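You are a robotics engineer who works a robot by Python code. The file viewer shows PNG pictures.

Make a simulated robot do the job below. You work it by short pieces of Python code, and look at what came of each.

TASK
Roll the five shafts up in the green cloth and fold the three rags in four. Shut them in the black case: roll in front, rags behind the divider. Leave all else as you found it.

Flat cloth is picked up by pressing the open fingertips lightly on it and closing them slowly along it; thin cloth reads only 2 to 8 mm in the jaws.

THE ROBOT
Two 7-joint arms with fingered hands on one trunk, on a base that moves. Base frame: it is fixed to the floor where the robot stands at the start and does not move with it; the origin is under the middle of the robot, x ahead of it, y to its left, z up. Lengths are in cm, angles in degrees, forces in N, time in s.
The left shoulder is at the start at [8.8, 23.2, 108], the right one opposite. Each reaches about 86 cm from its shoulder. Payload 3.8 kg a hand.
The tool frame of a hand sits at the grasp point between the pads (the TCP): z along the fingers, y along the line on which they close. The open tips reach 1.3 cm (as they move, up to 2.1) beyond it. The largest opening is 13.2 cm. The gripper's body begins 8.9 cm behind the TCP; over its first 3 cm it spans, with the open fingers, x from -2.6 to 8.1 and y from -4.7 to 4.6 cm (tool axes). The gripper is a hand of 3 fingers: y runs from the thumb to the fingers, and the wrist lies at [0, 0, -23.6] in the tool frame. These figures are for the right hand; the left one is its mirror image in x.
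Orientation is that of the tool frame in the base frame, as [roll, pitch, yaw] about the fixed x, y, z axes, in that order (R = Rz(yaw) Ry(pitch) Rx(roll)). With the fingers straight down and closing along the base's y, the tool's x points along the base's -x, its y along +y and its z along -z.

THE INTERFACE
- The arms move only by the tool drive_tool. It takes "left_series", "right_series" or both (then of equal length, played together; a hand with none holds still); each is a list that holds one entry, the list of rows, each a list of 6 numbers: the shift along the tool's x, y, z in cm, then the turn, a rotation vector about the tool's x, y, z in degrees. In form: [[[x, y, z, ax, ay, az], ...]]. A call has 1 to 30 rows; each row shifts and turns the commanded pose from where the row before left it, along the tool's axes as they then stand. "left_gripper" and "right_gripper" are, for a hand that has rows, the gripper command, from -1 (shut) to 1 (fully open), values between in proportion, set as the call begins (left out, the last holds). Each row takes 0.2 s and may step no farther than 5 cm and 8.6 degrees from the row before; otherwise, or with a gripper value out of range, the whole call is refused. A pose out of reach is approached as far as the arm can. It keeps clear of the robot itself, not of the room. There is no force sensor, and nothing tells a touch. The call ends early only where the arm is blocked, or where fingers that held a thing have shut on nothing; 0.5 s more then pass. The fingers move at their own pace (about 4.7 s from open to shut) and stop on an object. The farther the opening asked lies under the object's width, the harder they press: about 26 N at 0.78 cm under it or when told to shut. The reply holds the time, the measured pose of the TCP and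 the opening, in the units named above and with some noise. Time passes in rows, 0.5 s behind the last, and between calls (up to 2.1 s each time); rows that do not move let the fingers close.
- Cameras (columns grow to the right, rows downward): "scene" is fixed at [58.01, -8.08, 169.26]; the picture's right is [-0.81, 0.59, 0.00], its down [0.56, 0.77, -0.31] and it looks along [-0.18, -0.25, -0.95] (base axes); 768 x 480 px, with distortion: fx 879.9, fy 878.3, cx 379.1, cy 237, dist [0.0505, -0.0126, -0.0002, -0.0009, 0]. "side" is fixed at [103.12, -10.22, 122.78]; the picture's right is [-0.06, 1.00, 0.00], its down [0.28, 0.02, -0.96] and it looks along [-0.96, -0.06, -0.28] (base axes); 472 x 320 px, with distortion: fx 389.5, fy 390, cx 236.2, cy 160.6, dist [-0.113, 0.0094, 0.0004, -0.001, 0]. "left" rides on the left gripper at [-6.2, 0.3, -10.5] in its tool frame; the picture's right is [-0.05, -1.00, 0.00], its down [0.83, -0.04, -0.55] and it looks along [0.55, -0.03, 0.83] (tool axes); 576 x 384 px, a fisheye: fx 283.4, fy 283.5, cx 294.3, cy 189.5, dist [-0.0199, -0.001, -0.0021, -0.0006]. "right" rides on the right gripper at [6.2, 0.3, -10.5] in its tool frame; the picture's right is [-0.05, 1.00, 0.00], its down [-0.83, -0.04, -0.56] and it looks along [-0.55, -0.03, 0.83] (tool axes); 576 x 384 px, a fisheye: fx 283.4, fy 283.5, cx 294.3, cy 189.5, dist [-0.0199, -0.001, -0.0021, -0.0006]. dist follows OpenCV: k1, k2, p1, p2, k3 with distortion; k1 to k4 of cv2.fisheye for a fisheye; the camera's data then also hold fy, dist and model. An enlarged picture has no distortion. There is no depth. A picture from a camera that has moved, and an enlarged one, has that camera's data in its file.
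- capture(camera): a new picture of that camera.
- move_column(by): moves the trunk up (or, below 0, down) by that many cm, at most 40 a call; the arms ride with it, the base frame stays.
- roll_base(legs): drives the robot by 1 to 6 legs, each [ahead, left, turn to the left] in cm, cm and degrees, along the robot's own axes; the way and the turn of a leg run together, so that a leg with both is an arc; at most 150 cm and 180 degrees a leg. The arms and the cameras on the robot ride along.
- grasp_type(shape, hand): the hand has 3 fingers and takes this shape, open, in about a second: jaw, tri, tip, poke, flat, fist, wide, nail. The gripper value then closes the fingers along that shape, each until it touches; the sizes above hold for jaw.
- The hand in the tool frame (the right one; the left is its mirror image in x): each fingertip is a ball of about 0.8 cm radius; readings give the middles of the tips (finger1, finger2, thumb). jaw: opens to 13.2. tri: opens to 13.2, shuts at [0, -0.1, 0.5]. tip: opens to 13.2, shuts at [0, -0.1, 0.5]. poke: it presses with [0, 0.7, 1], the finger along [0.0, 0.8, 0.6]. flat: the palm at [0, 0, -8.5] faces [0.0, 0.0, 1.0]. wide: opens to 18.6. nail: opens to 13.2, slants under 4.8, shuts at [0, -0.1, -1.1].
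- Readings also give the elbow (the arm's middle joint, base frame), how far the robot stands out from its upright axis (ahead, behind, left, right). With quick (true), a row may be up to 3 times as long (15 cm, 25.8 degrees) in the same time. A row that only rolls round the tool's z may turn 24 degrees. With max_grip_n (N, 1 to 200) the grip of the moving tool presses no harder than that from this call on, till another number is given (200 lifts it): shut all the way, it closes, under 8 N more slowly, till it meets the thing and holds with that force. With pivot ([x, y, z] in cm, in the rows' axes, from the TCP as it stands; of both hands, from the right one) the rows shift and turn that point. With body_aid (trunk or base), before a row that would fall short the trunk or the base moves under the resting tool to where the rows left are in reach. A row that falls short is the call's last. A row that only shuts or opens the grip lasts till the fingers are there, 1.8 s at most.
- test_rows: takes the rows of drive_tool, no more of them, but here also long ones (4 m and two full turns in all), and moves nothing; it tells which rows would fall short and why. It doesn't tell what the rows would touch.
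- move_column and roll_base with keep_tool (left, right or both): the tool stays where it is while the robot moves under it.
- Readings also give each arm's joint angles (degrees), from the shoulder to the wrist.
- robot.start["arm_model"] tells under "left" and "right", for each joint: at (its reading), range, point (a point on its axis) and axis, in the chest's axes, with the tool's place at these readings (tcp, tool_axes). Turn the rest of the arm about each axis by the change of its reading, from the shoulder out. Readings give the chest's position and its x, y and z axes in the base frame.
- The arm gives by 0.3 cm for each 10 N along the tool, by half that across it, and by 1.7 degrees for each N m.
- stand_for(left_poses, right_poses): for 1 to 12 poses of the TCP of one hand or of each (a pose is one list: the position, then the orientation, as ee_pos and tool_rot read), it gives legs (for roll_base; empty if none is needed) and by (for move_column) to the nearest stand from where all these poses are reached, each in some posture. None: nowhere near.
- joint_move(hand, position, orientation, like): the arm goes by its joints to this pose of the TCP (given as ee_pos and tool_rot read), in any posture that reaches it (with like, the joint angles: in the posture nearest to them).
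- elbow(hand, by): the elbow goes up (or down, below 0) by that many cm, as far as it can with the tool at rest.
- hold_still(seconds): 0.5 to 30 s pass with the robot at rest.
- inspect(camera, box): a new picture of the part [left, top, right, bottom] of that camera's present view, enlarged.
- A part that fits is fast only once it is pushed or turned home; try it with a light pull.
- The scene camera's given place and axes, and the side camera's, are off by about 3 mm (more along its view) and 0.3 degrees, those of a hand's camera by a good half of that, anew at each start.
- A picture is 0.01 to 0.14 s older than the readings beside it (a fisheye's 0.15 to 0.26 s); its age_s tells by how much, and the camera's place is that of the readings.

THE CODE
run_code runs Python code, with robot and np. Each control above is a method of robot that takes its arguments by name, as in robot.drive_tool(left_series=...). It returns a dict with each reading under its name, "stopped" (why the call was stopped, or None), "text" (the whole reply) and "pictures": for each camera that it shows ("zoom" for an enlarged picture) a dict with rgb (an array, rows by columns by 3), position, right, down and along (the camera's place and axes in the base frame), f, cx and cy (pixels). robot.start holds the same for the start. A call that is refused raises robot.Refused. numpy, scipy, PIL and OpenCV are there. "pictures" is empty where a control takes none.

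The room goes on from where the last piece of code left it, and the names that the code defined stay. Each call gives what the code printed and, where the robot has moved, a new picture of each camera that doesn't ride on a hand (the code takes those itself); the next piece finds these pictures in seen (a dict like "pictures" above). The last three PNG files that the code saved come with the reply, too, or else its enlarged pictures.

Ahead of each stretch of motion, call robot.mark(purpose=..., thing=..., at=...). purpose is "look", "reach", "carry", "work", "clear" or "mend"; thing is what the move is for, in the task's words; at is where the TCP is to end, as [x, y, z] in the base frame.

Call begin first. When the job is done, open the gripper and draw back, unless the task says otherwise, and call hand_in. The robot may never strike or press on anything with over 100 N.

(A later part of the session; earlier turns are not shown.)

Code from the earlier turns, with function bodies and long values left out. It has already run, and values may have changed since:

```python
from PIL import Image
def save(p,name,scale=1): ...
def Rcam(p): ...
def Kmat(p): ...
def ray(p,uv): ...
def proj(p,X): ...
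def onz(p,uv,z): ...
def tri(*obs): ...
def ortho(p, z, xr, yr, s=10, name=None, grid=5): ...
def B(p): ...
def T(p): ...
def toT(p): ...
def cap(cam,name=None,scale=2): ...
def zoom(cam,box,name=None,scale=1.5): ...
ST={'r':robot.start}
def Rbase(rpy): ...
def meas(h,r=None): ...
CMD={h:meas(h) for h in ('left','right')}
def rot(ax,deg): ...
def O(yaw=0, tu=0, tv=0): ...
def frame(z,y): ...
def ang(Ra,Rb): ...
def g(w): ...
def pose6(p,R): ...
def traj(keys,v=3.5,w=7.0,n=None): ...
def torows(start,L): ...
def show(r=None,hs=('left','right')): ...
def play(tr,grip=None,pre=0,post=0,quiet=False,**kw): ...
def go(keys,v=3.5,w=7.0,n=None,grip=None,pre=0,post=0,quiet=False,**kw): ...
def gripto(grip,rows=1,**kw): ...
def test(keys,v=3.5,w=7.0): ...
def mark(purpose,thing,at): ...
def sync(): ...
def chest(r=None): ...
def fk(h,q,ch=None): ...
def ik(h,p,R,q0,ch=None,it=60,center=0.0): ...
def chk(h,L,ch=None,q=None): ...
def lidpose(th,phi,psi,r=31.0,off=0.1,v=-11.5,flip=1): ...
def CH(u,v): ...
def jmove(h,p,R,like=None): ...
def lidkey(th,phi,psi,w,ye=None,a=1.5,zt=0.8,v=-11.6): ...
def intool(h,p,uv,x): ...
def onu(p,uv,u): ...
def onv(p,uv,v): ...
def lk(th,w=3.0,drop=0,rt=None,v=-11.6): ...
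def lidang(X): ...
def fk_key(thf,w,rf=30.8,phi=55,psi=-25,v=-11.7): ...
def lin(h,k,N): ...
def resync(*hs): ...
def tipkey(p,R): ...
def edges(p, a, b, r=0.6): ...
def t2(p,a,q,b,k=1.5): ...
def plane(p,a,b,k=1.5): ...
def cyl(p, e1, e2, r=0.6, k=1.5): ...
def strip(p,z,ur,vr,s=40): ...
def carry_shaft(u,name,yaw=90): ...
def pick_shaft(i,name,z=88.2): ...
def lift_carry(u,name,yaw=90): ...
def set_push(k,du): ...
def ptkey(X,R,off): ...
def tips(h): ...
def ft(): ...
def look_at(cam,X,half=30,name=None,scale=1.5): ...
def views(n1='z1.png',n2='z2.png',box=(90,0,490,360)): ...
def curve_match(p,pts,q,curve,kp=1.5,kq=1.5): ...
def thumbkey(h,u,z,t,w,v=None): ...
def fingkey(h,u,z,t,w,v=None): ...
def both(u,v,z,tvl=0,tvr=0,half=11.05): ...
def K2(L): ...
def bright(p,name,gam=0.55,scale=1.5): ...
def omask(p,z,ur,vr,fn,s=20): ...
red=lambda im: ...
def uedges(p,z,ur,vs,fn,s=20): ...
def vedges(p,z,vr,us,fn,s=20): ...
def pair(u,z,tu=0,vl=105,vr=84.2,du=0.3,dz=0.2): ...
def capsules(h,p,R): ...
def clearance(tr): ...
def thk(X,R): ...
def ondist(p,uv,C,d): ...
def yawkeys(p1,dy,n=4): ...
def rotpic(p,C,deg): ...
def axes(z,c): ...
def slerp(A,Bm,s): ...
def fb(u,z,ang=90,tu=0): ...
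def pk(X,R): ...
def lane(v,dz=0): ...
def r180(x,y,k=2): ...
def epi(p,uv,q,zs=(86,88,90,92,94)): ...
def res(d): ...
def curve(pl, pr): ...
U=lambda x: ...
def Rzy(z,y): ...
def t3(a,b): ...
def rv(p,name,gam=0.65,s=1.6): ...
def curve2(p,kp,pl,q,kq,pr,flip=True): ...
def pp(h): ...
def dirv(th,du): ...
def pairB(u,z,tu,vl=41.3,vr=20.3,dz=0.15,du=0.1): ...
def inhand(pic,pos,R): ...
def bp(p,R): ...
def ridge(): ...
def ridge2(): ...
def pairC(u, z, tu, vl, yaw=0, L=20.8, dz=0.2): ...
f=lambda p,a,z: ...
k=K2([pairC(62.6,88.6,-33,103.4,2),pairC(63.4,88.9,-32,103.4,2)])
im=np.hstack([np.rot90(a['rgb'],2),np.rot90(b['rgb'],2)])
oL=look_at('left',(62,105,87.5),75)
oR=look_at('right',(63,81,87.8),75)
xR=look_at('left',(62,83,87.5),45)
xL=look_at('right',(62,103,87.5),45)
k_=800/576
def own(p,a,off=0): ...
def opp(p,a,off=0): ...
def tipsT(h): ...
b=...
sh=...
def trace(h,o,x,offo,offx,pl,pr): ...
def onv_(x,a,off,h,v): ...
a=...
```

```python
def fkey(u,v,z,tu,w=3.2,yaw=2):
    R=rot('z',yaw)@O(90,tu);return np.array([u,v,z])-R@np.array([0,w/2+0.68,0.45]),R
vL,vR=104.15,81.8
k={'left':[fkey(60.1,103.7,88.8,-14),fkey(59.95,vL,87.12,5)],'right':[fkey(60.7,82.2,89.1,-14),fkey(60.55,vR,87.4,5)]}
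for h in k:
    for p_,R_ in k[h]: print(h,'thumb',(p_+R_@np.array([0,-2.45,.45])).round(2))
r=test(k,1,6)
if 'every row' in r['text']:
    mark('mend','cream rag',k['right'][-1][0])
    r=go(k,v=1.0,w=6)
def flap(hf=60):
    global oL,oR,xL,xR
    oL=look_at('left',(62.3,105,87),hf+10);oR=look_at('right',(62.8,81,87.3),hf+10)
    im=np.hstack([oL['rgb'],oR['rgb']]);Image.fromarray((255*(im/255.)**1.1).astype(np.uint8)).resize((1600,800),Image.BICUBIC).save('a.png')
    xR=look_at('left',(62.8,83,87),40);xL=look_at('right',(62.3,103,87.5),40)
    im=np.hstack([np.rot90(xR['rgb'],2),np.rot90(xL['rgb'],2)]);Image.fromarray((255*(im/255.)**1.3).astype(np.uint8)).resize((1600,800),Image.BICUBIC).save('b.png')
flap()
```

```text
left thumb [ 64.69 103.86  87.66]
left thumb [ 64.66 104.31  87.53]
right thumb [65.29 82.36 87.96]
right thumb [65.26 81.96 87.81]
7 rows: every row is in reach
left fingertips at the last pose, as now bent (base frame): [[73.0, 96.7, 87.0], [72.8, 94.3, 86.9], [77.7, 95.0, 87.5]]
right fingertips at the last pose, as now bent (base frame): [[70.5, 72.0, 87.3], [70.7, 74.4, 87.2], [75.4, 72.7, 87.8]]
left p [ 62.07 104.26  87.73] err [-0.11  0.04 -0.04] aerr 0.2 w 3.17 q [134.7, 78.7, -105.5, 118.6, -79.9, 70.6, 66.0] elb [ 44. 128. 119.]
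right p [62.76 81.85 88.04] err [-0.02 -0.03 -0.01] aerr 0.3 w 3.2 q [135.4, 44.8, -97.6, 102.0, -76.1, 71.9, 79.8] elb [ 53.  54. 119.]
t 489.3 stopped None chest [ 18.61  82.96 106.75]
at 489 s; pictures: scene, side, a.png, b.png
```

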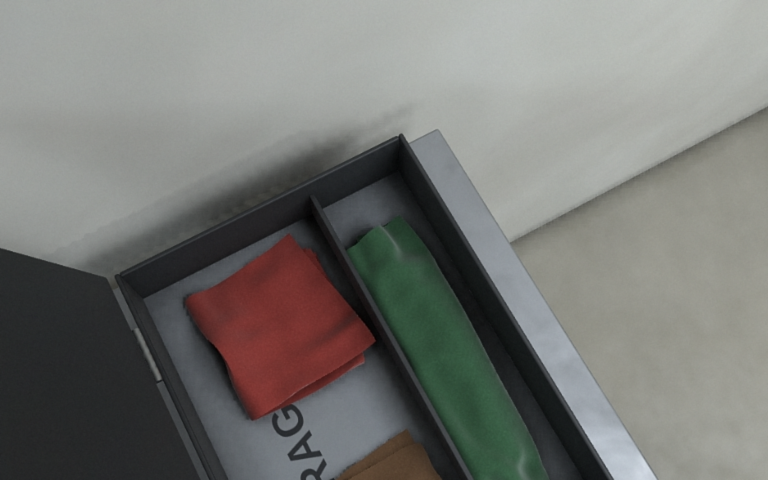

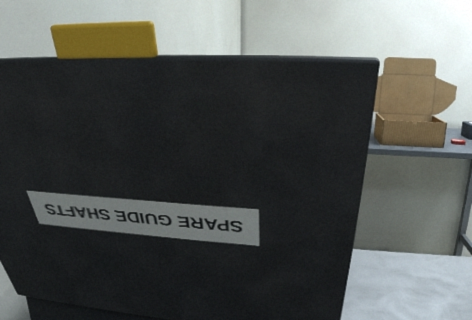

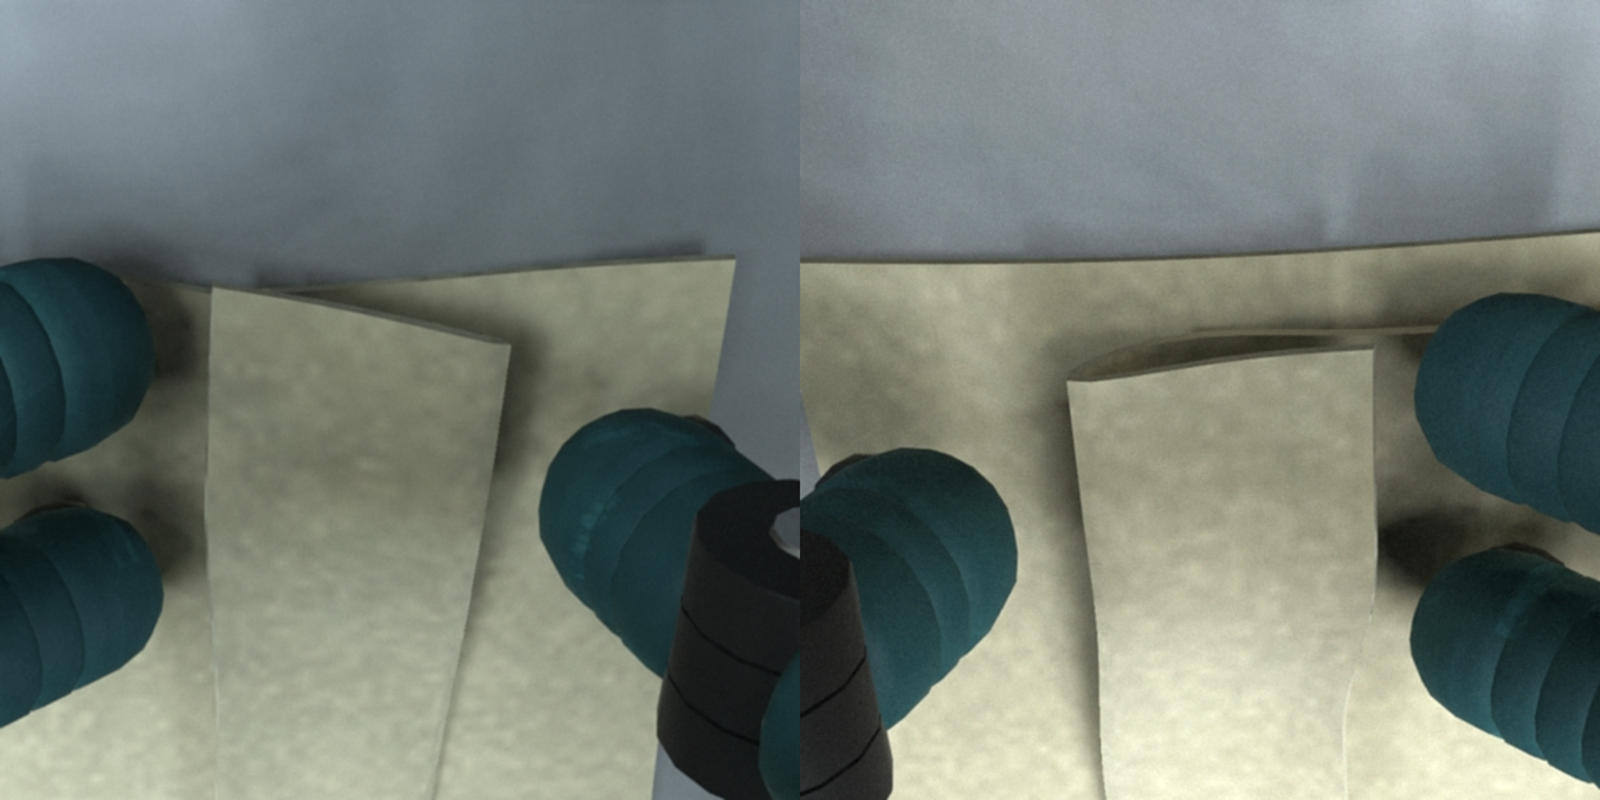

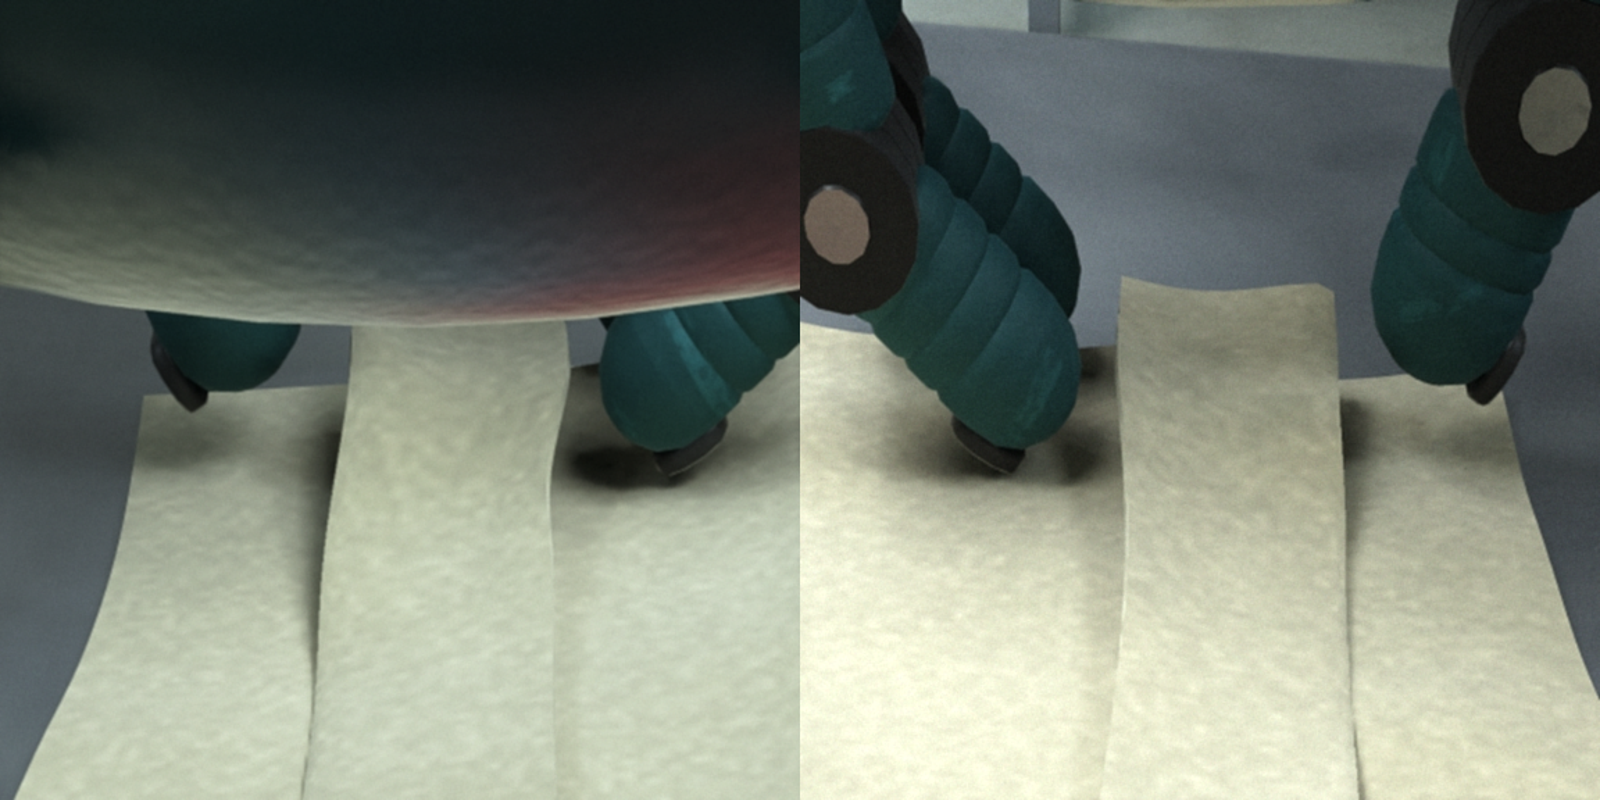

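```python
st=[(0.8,0.0),(1.1,0.4),(1.4,0.85),(1.85,1.15)]
k={'left':[fkey(59.95+a,vL,87.08+b,5) for a,b in st],'right':[fkey(60.5+a,vR,87.36+b,5) for a,b in st]}
r=go(k,n=[3,2,2,2])
flap()
```

```text
left p [ 63.95 104.23  88.85] err [-0.08  0.   -0.03] aerr 0.1 w 3.17 q [134.8, 77.2, -104.2, 113.9, -77.8, 72.2, 62.9] elb [ 45. 128. 119.]
right p [64.51 81.82 89.08] err [-0.07 -0.06 -0.08] aerr 0.2 w 3.2 q [135.4, 44.3, -96.8, 97.6, -74.7, 73.7, 76.0] elb [ 53.  54. 119.]
t 491.5 stopped None chest [ 18.63  82.96 106.75]
at 492 s; pictures: scene, side, a.png, b.png
```

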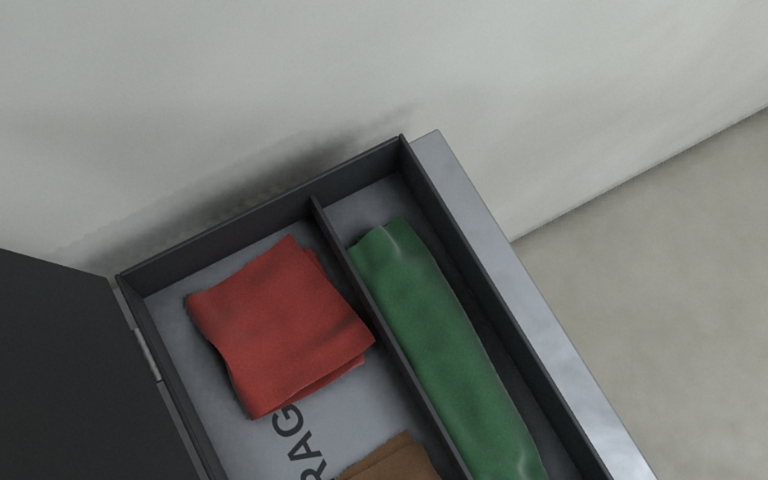

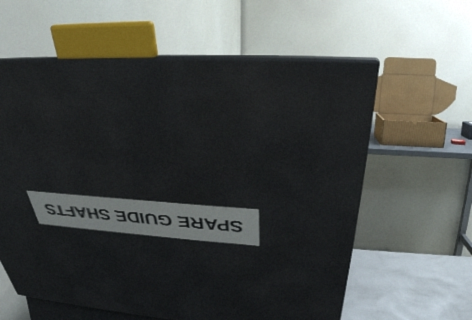

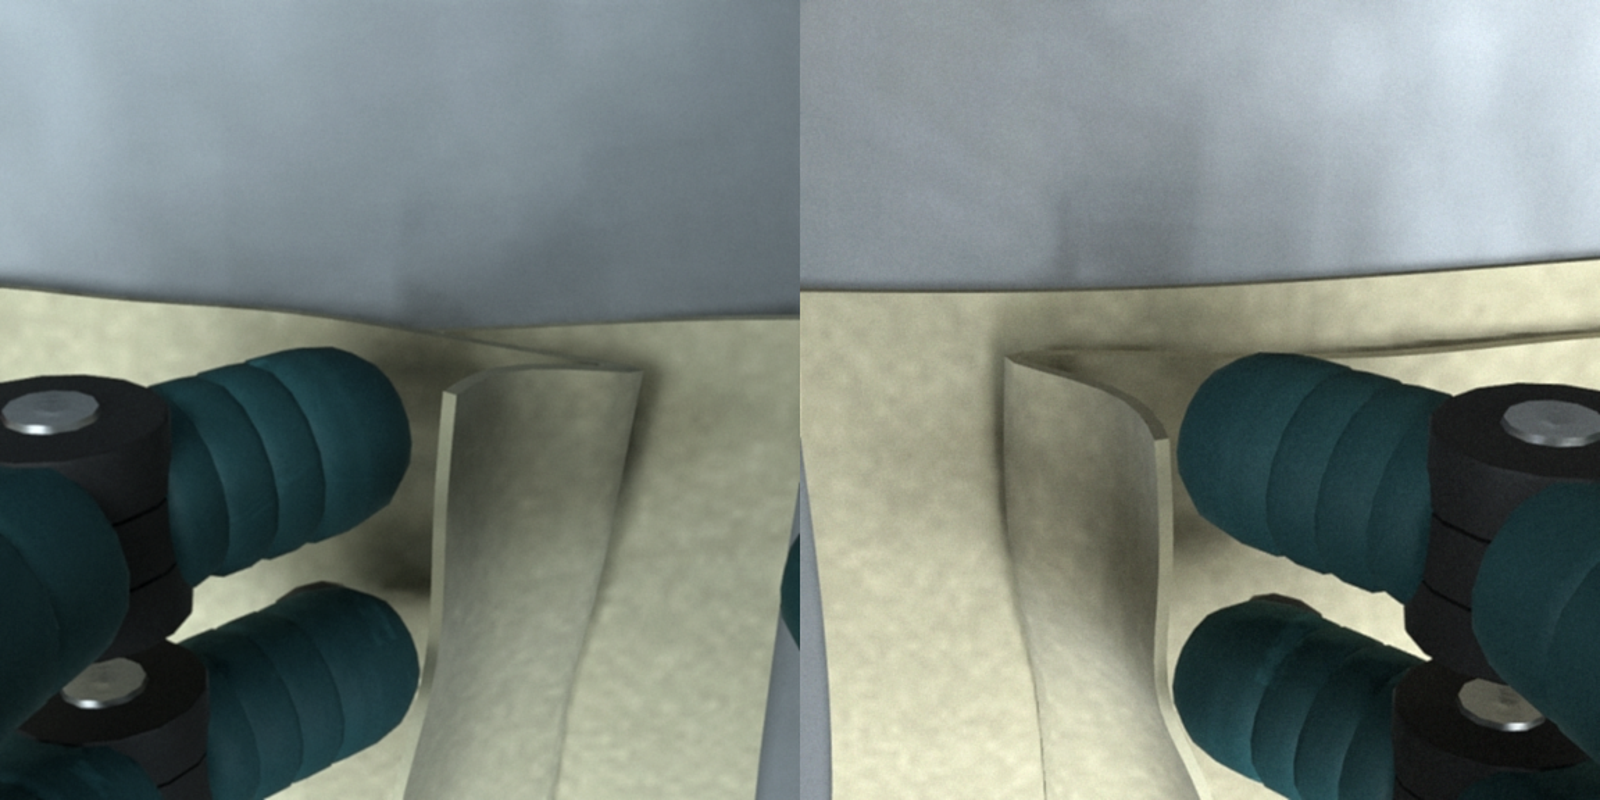

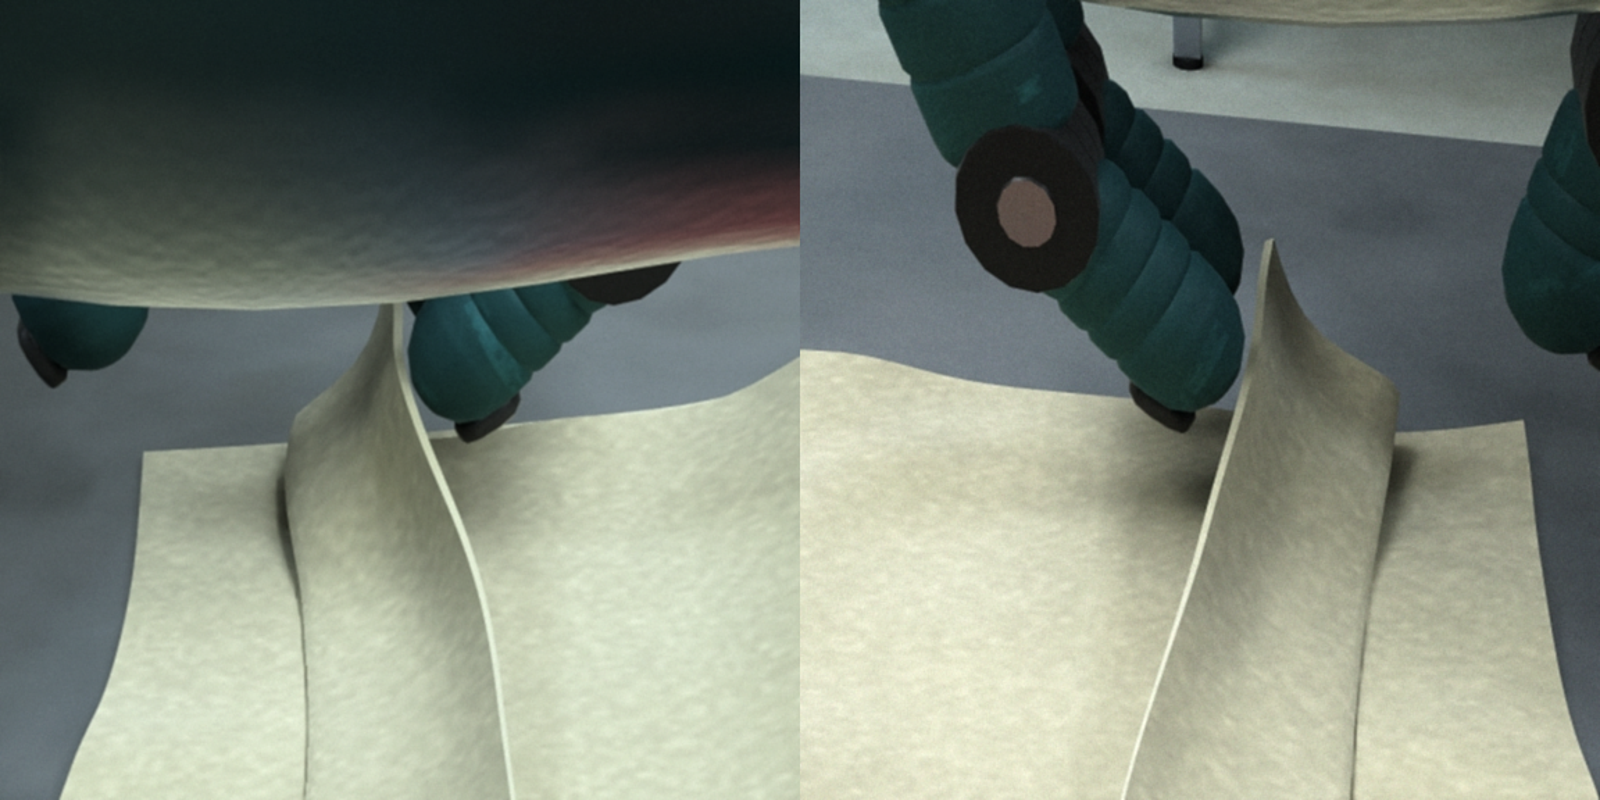

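```python
k={'left':[(CMD['left'][0]+[0.1,0,-0.35],CMD['left'][1])],'right':[(CMD['right'][0]+[0,0,-0.35],CMD['right'][1])]}
r=go(k,n=[3],grip={'left':0,'right':0},post=6,max_grip_n=4)
flap()
```

```text
left p [ 64.15 104.25  88.51] err [ 0.02  0.02 -0.02] aerr 0.1 w 0.0 q [134.3, 76.9, -104.3, 113.6, -78.1, 71.9, 62.8] elb [ 45. 128. 119.]
right p [64.52 81.84 88.71] err [-0.06 -0.04 -0.1 ] aerr 0.2 w 0.0 q [135.1, 44.2, -96.9, 97.7, -75.1, 73.4, 76.2] elb [ 53.  54. 119.]
t 493.6 stopped None chest [ 18.63  82.96 106.75]
at 494 s; pictures: scene, side, a.png, b.png
```

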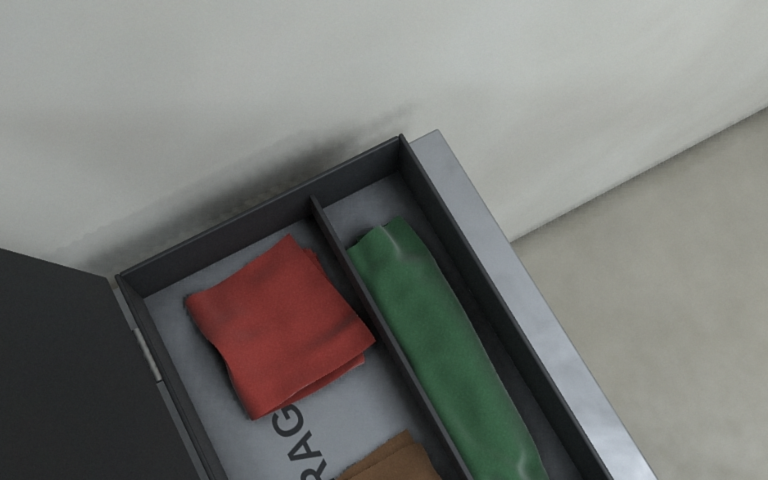

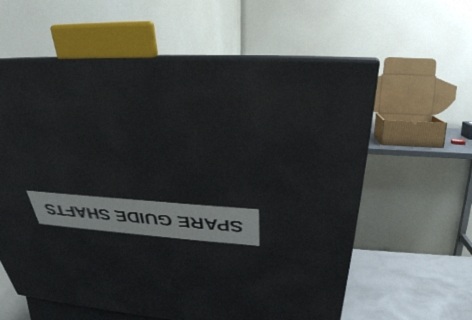

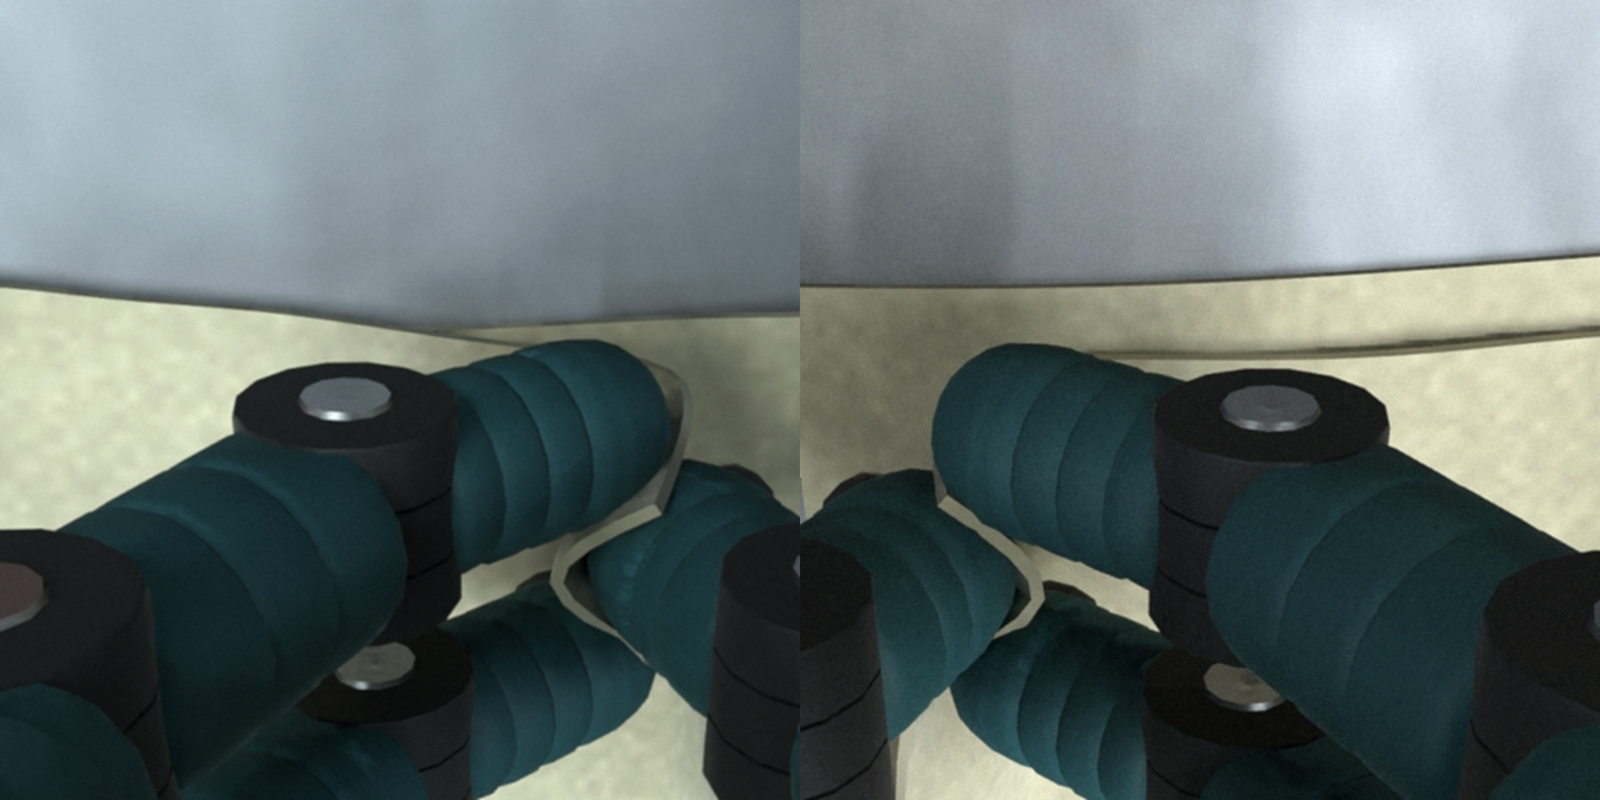

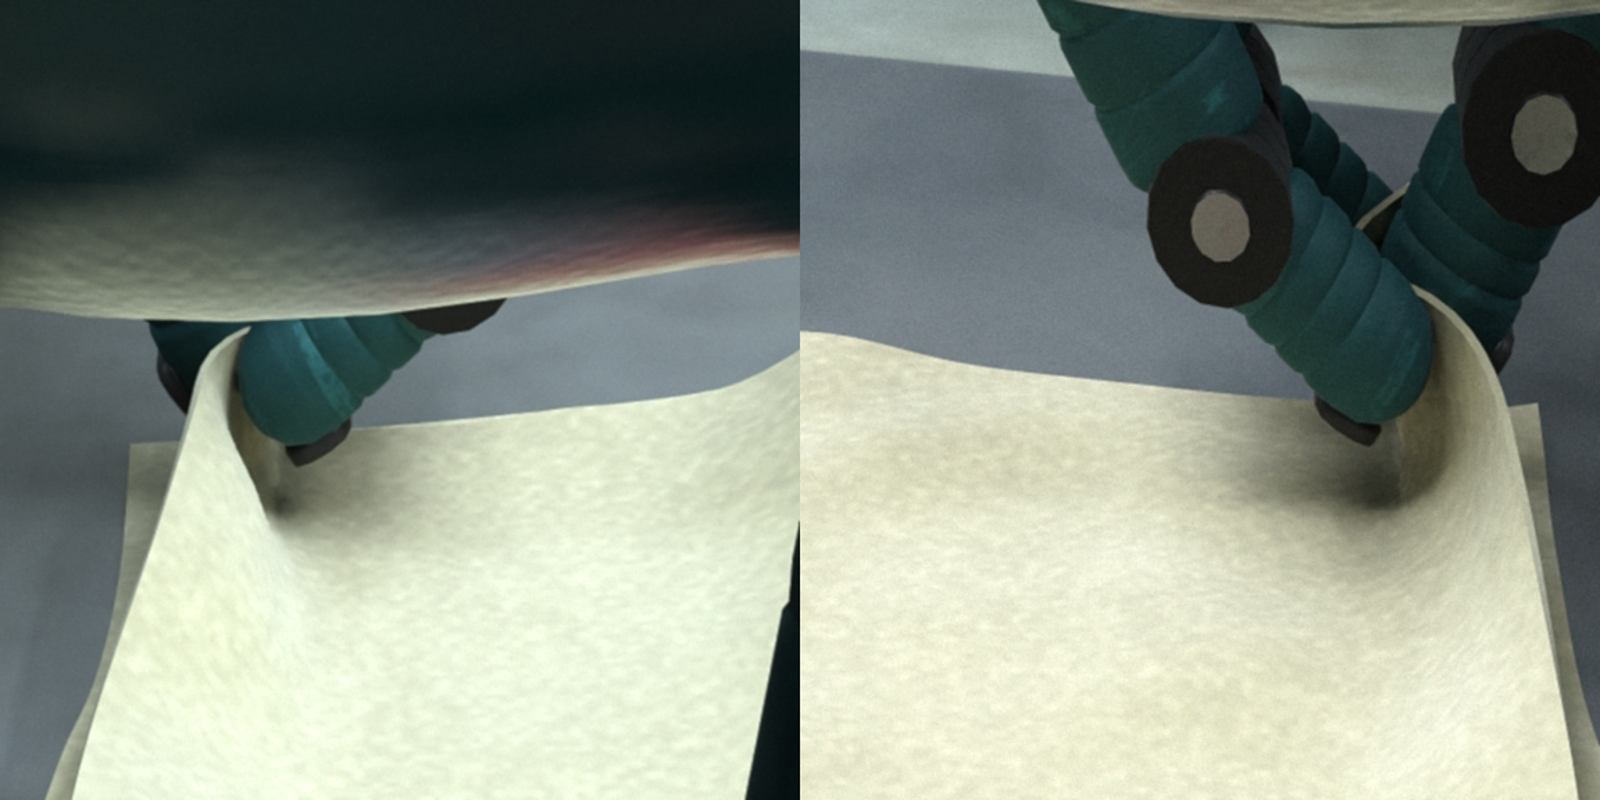

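```python
Rv=O(92,0)
k={'left':[((64.9,104.25,88.4),Rv),((66.6,104.25,88.05),Rv),((68.2,104.25,87.95),Rv),((68.6,104.8,90.5),Rv),((65,108,97),O(92,0,-3))],
   'right':[((65.3,81.85,88.65),Rv),((67.2,81.85,88.3),Rv),((68.9,81.85,88.2),Rv),((69,82,90.8),Rv),((64,85,96),O(115))]}
print(clearance(traj(k,n=[2,3,3,2,4])))
mark('clear','cream rag',(64,85,96))
r=go(k,n=[2,3,3,2,4],grip={'left':2.6,'right':2.6})
ps1=cap('left');ps2=cap('right')
i1=ortho(ps1,86.0,(46,74),(74,112),15);i2=ortho(ps2,86.5,(46,74),(74,112),15)
Image.fromarray(np.hstack([i1,i2])).save('c.png')
a=zoom('left',[100,0,480,260]);b=zoom('right',[100,0,480,260]);Image.fromarray((255*(np.hstack([a['rgb'],b['rgb']])/255.)**1.3).astype(np.uint8)).resize((1600,800),Image.BICUBIC).save('b.png')
```

```text
[ 9.   9.   9.   9.   9.   9.   9.   9.   9.1  9.4  9.7 10.1 10.6 11. ]
left p [ 64.95 107.98  96.91] err [-0.05 -0.02 -0.09] aerr 0.1 w 2.66 q [140.8, 81.3, -102.1, 102.2, -64.7, 84.3, 48.1] elb [ 42. 129. 121.]
right p [63.9  84.98 95.93] err [-0.1  -0.02 -0.07] aerr 0.2 w 2.63 q [138.5, 39.7, -89.9, 86.4, -65.7, 84.8, 48.4] elb [ 53.  57. 121.]
t 496.9 stopped None chest [ 18.63  82.97 106.77]
at 497 s; pictures: scene, side, c.png, b.png
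```

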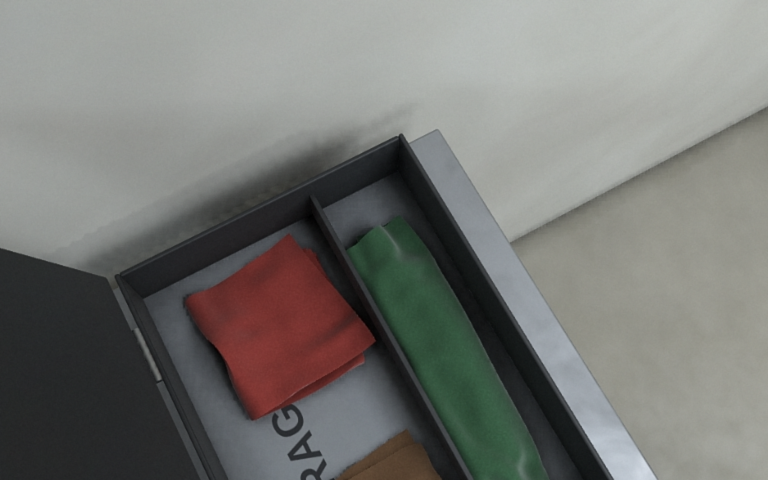

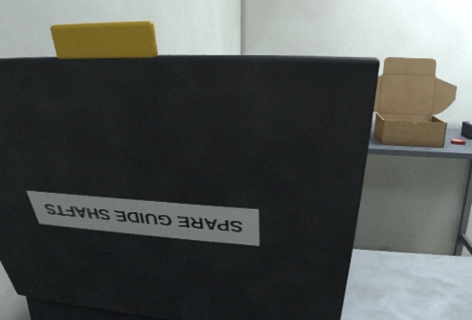

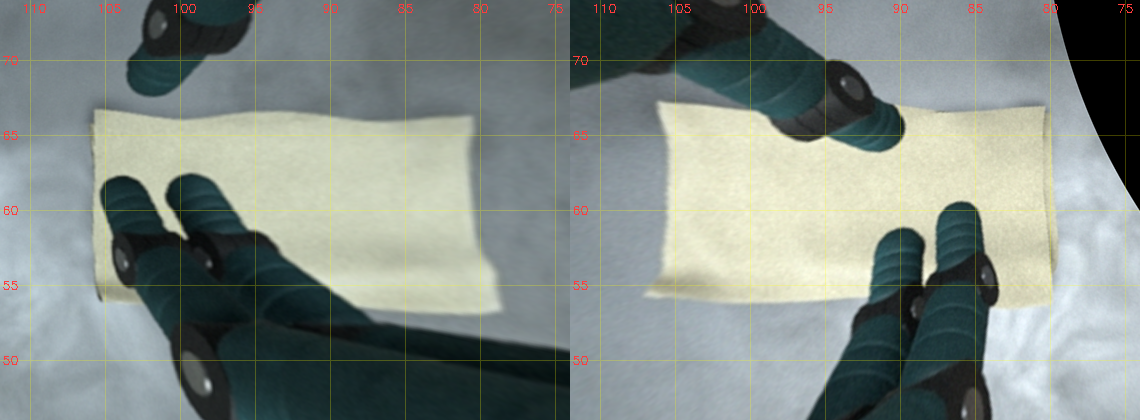

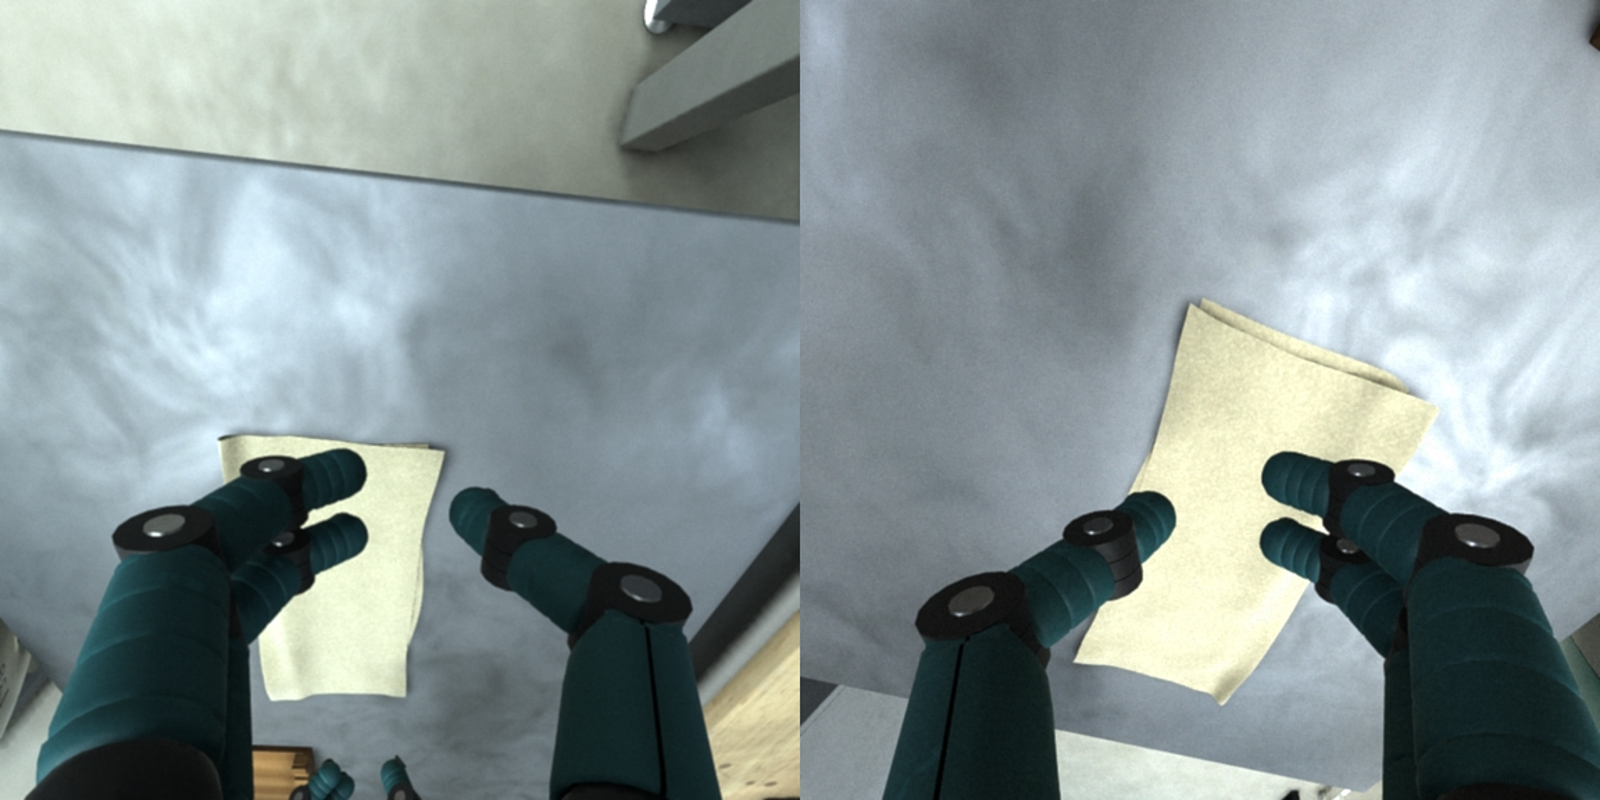

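```python
Cc=np.array([60.1,92.85]);Rb=O(179.5)
keys={'right':[((62,89,96),O(148)),((*Cc,93),Rb)],'left':[((63,112,100),O(91,0,-6)),((61,114,102),O(90,0,-10))]}
print(clearance(traj(keys,3,7)));r=test(keys,3,7)
if 'every row' in r['text']:
    mark('reach','cream rag',(*Cc,87.5))
    r=go(keys,v=3,w=6,grip={'right':8},post=2)
    pn=cap('right');i2=ortho(pn,86.6,(46,72),(74,112),22,'a.png')
```

```text
[11.4 12.  12.8 13.1 12.9 12.5 12.  11.4 11.  10.7]
10 rows: every row is in reach
left fingertips at the last pose, as now bent (base frame): [[73.4, 106.4, 101.2], [73.1, 104.1, 101.7], [77.5, 104.7, 101.6]]
right fingertips at the last pose, as now bent (base frame): [[72.6, 82.0, 92.4], [70.2, 82.3, 92.4], [72.0, 86.4, 92.5]]
right p [60.08 92.85 92.93] err [-0.02 -0.   -0.07] aerr 0.3 w 7.99 q [134.6, 27.5, -83.5, 83.4, -71.6, 85.9, -6.2] elb [ 54.  64. 118.]
left p [ 60.96 114.03 101.97] err [-0.04  0.03 -0.03] aerr 0.2 w 2.66 q [143.7, 95.9, -97.7, 103.6, -59.3, 92.2, 38.0] elb [ 36. 134. 120.]
t 499.7 stopped None chest [ 18.67  82.98 106.64]
at 500 s; pictures: scene, side, a.png
```

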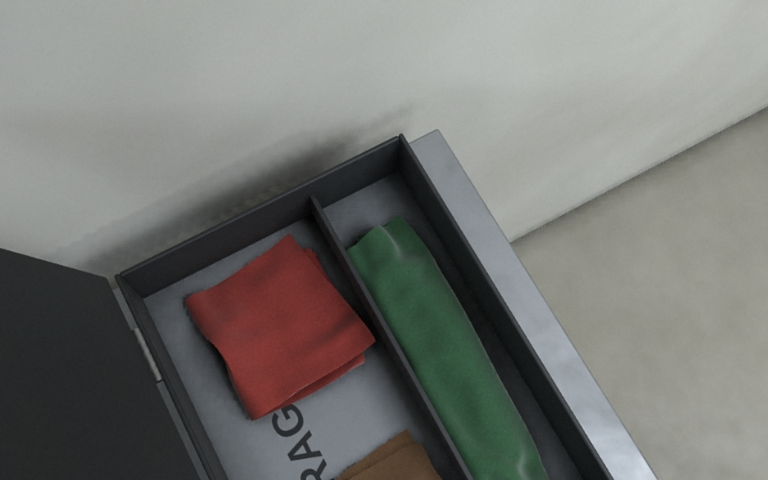

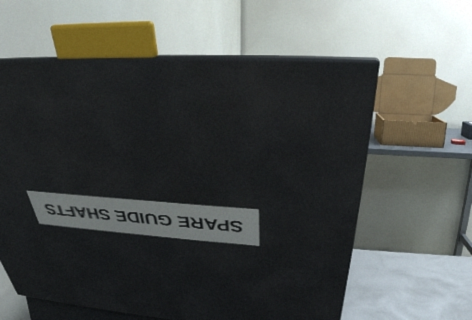

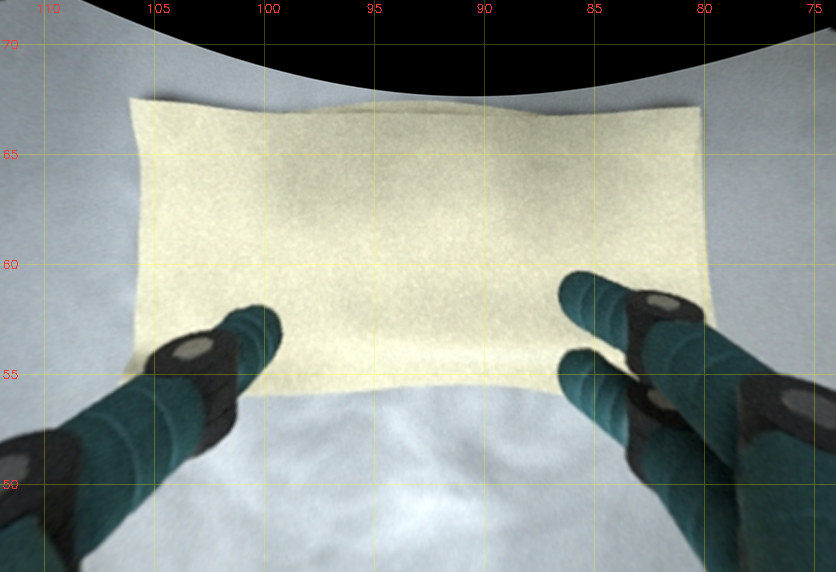

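```python
Cc=np.array([60.55,92.85])
r=go({'right':[((*Cc,88.7),Rb),((*Cc,87.42),Rb)]},n=[3,2])
try: r=gripto({'right':4.0},rows=9,max_grip_n=7)
except RuntimeError: pass
def sec():
    p=zoom('right',[100,0,480,290]);bright(p,'a.png',1.3,1.5)
    p=look_at('left',(61.5,92.85,87.5),45);bright(p,'b.png',1.3,1.5)
sec()
```

```text
right p [60.51 92.84 87.52] err [-0.04 -0.01  0.1 ] aerr 0.3 w 7.99 q [130.0, 26.0, -86.3, 84.2, -76.0, 81.6, -5.5] elb [ 55.  64. 115.]
t 501.0 stopped None chest [ 18.64  82.98 106.64]
right p [60.51 92.82 87.48] err [-0.04 -0.03  0.06] aerr 0.2 w 3.17 q [130.0, 26.1, -86.3, 84.2, -75.9, 81.6, -5.5] elb [ 55.  64. 115.]
t 503.8 stopped None chest [ 18.65  82.98 106.64]
at 504 s; pictures: scene, side, a.png, b.png
```

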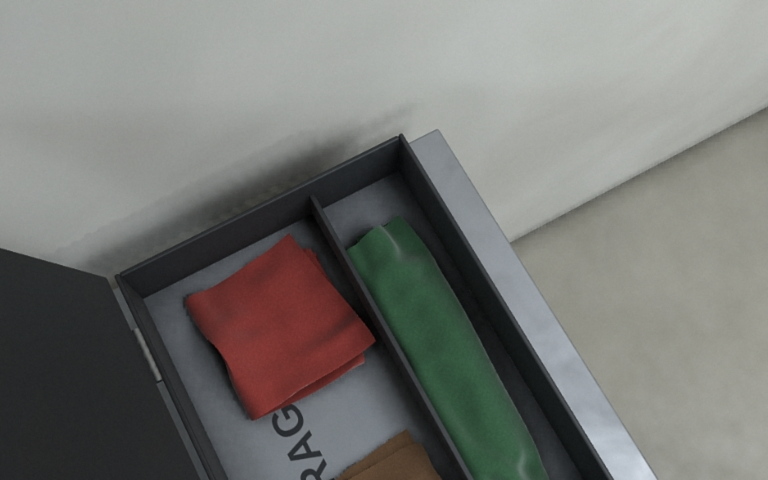

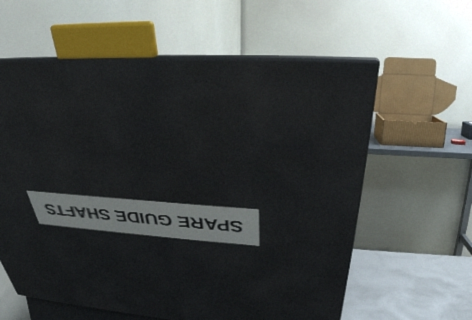

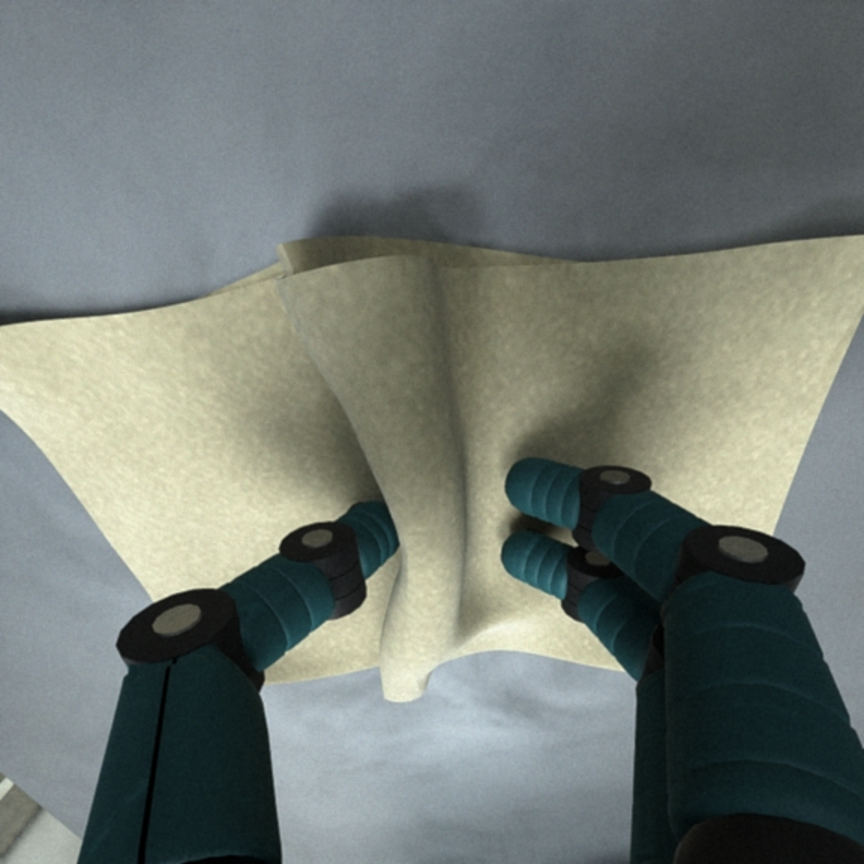

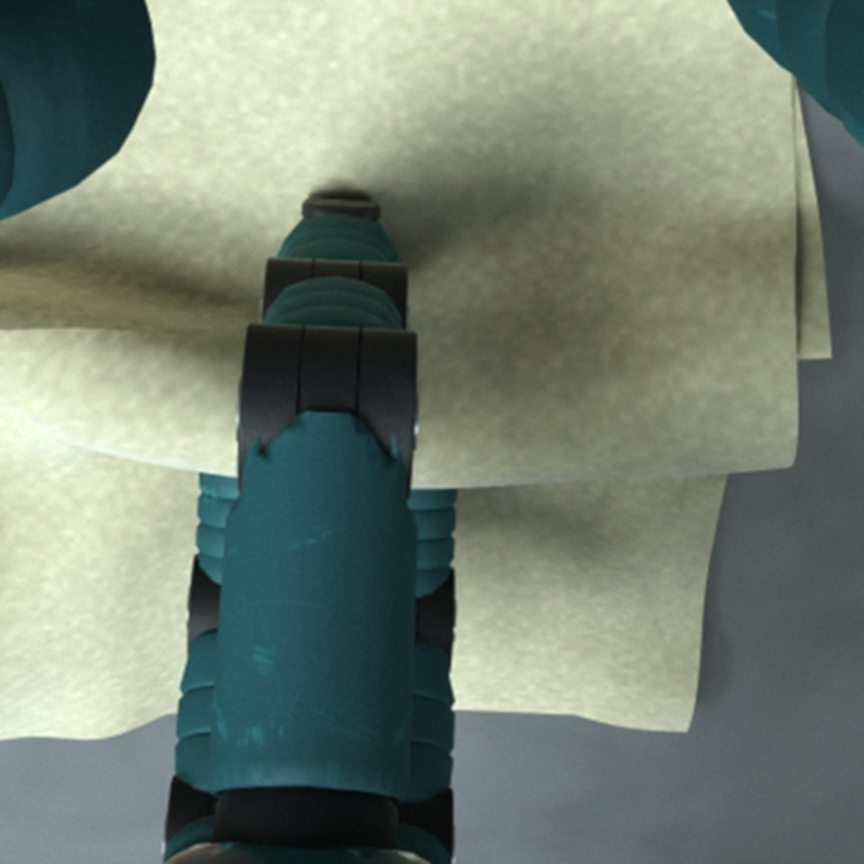

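```python
try: r=gripto({'right':0},rows=8,max_grip_n=7)
except RuntimeError: pass
sec()
po=cap('right');ortho(po,86.6,(46,72),(74,112),22,'c.png')
```

```text
right p [60.55 92.86 87.38] err [-0.    0.01 -0.04] aerr 0.3 w 1.3 q [129.9, 26.1, -86.4, 84.3, -76.0, 81.5, -5.5] elb [ 55.  64. 115.]
t 505.6 stopped None chest [ 18.67  82.99 106.64]
at 506 s; pictures: scene, side, a.png, b.png, c.png
```

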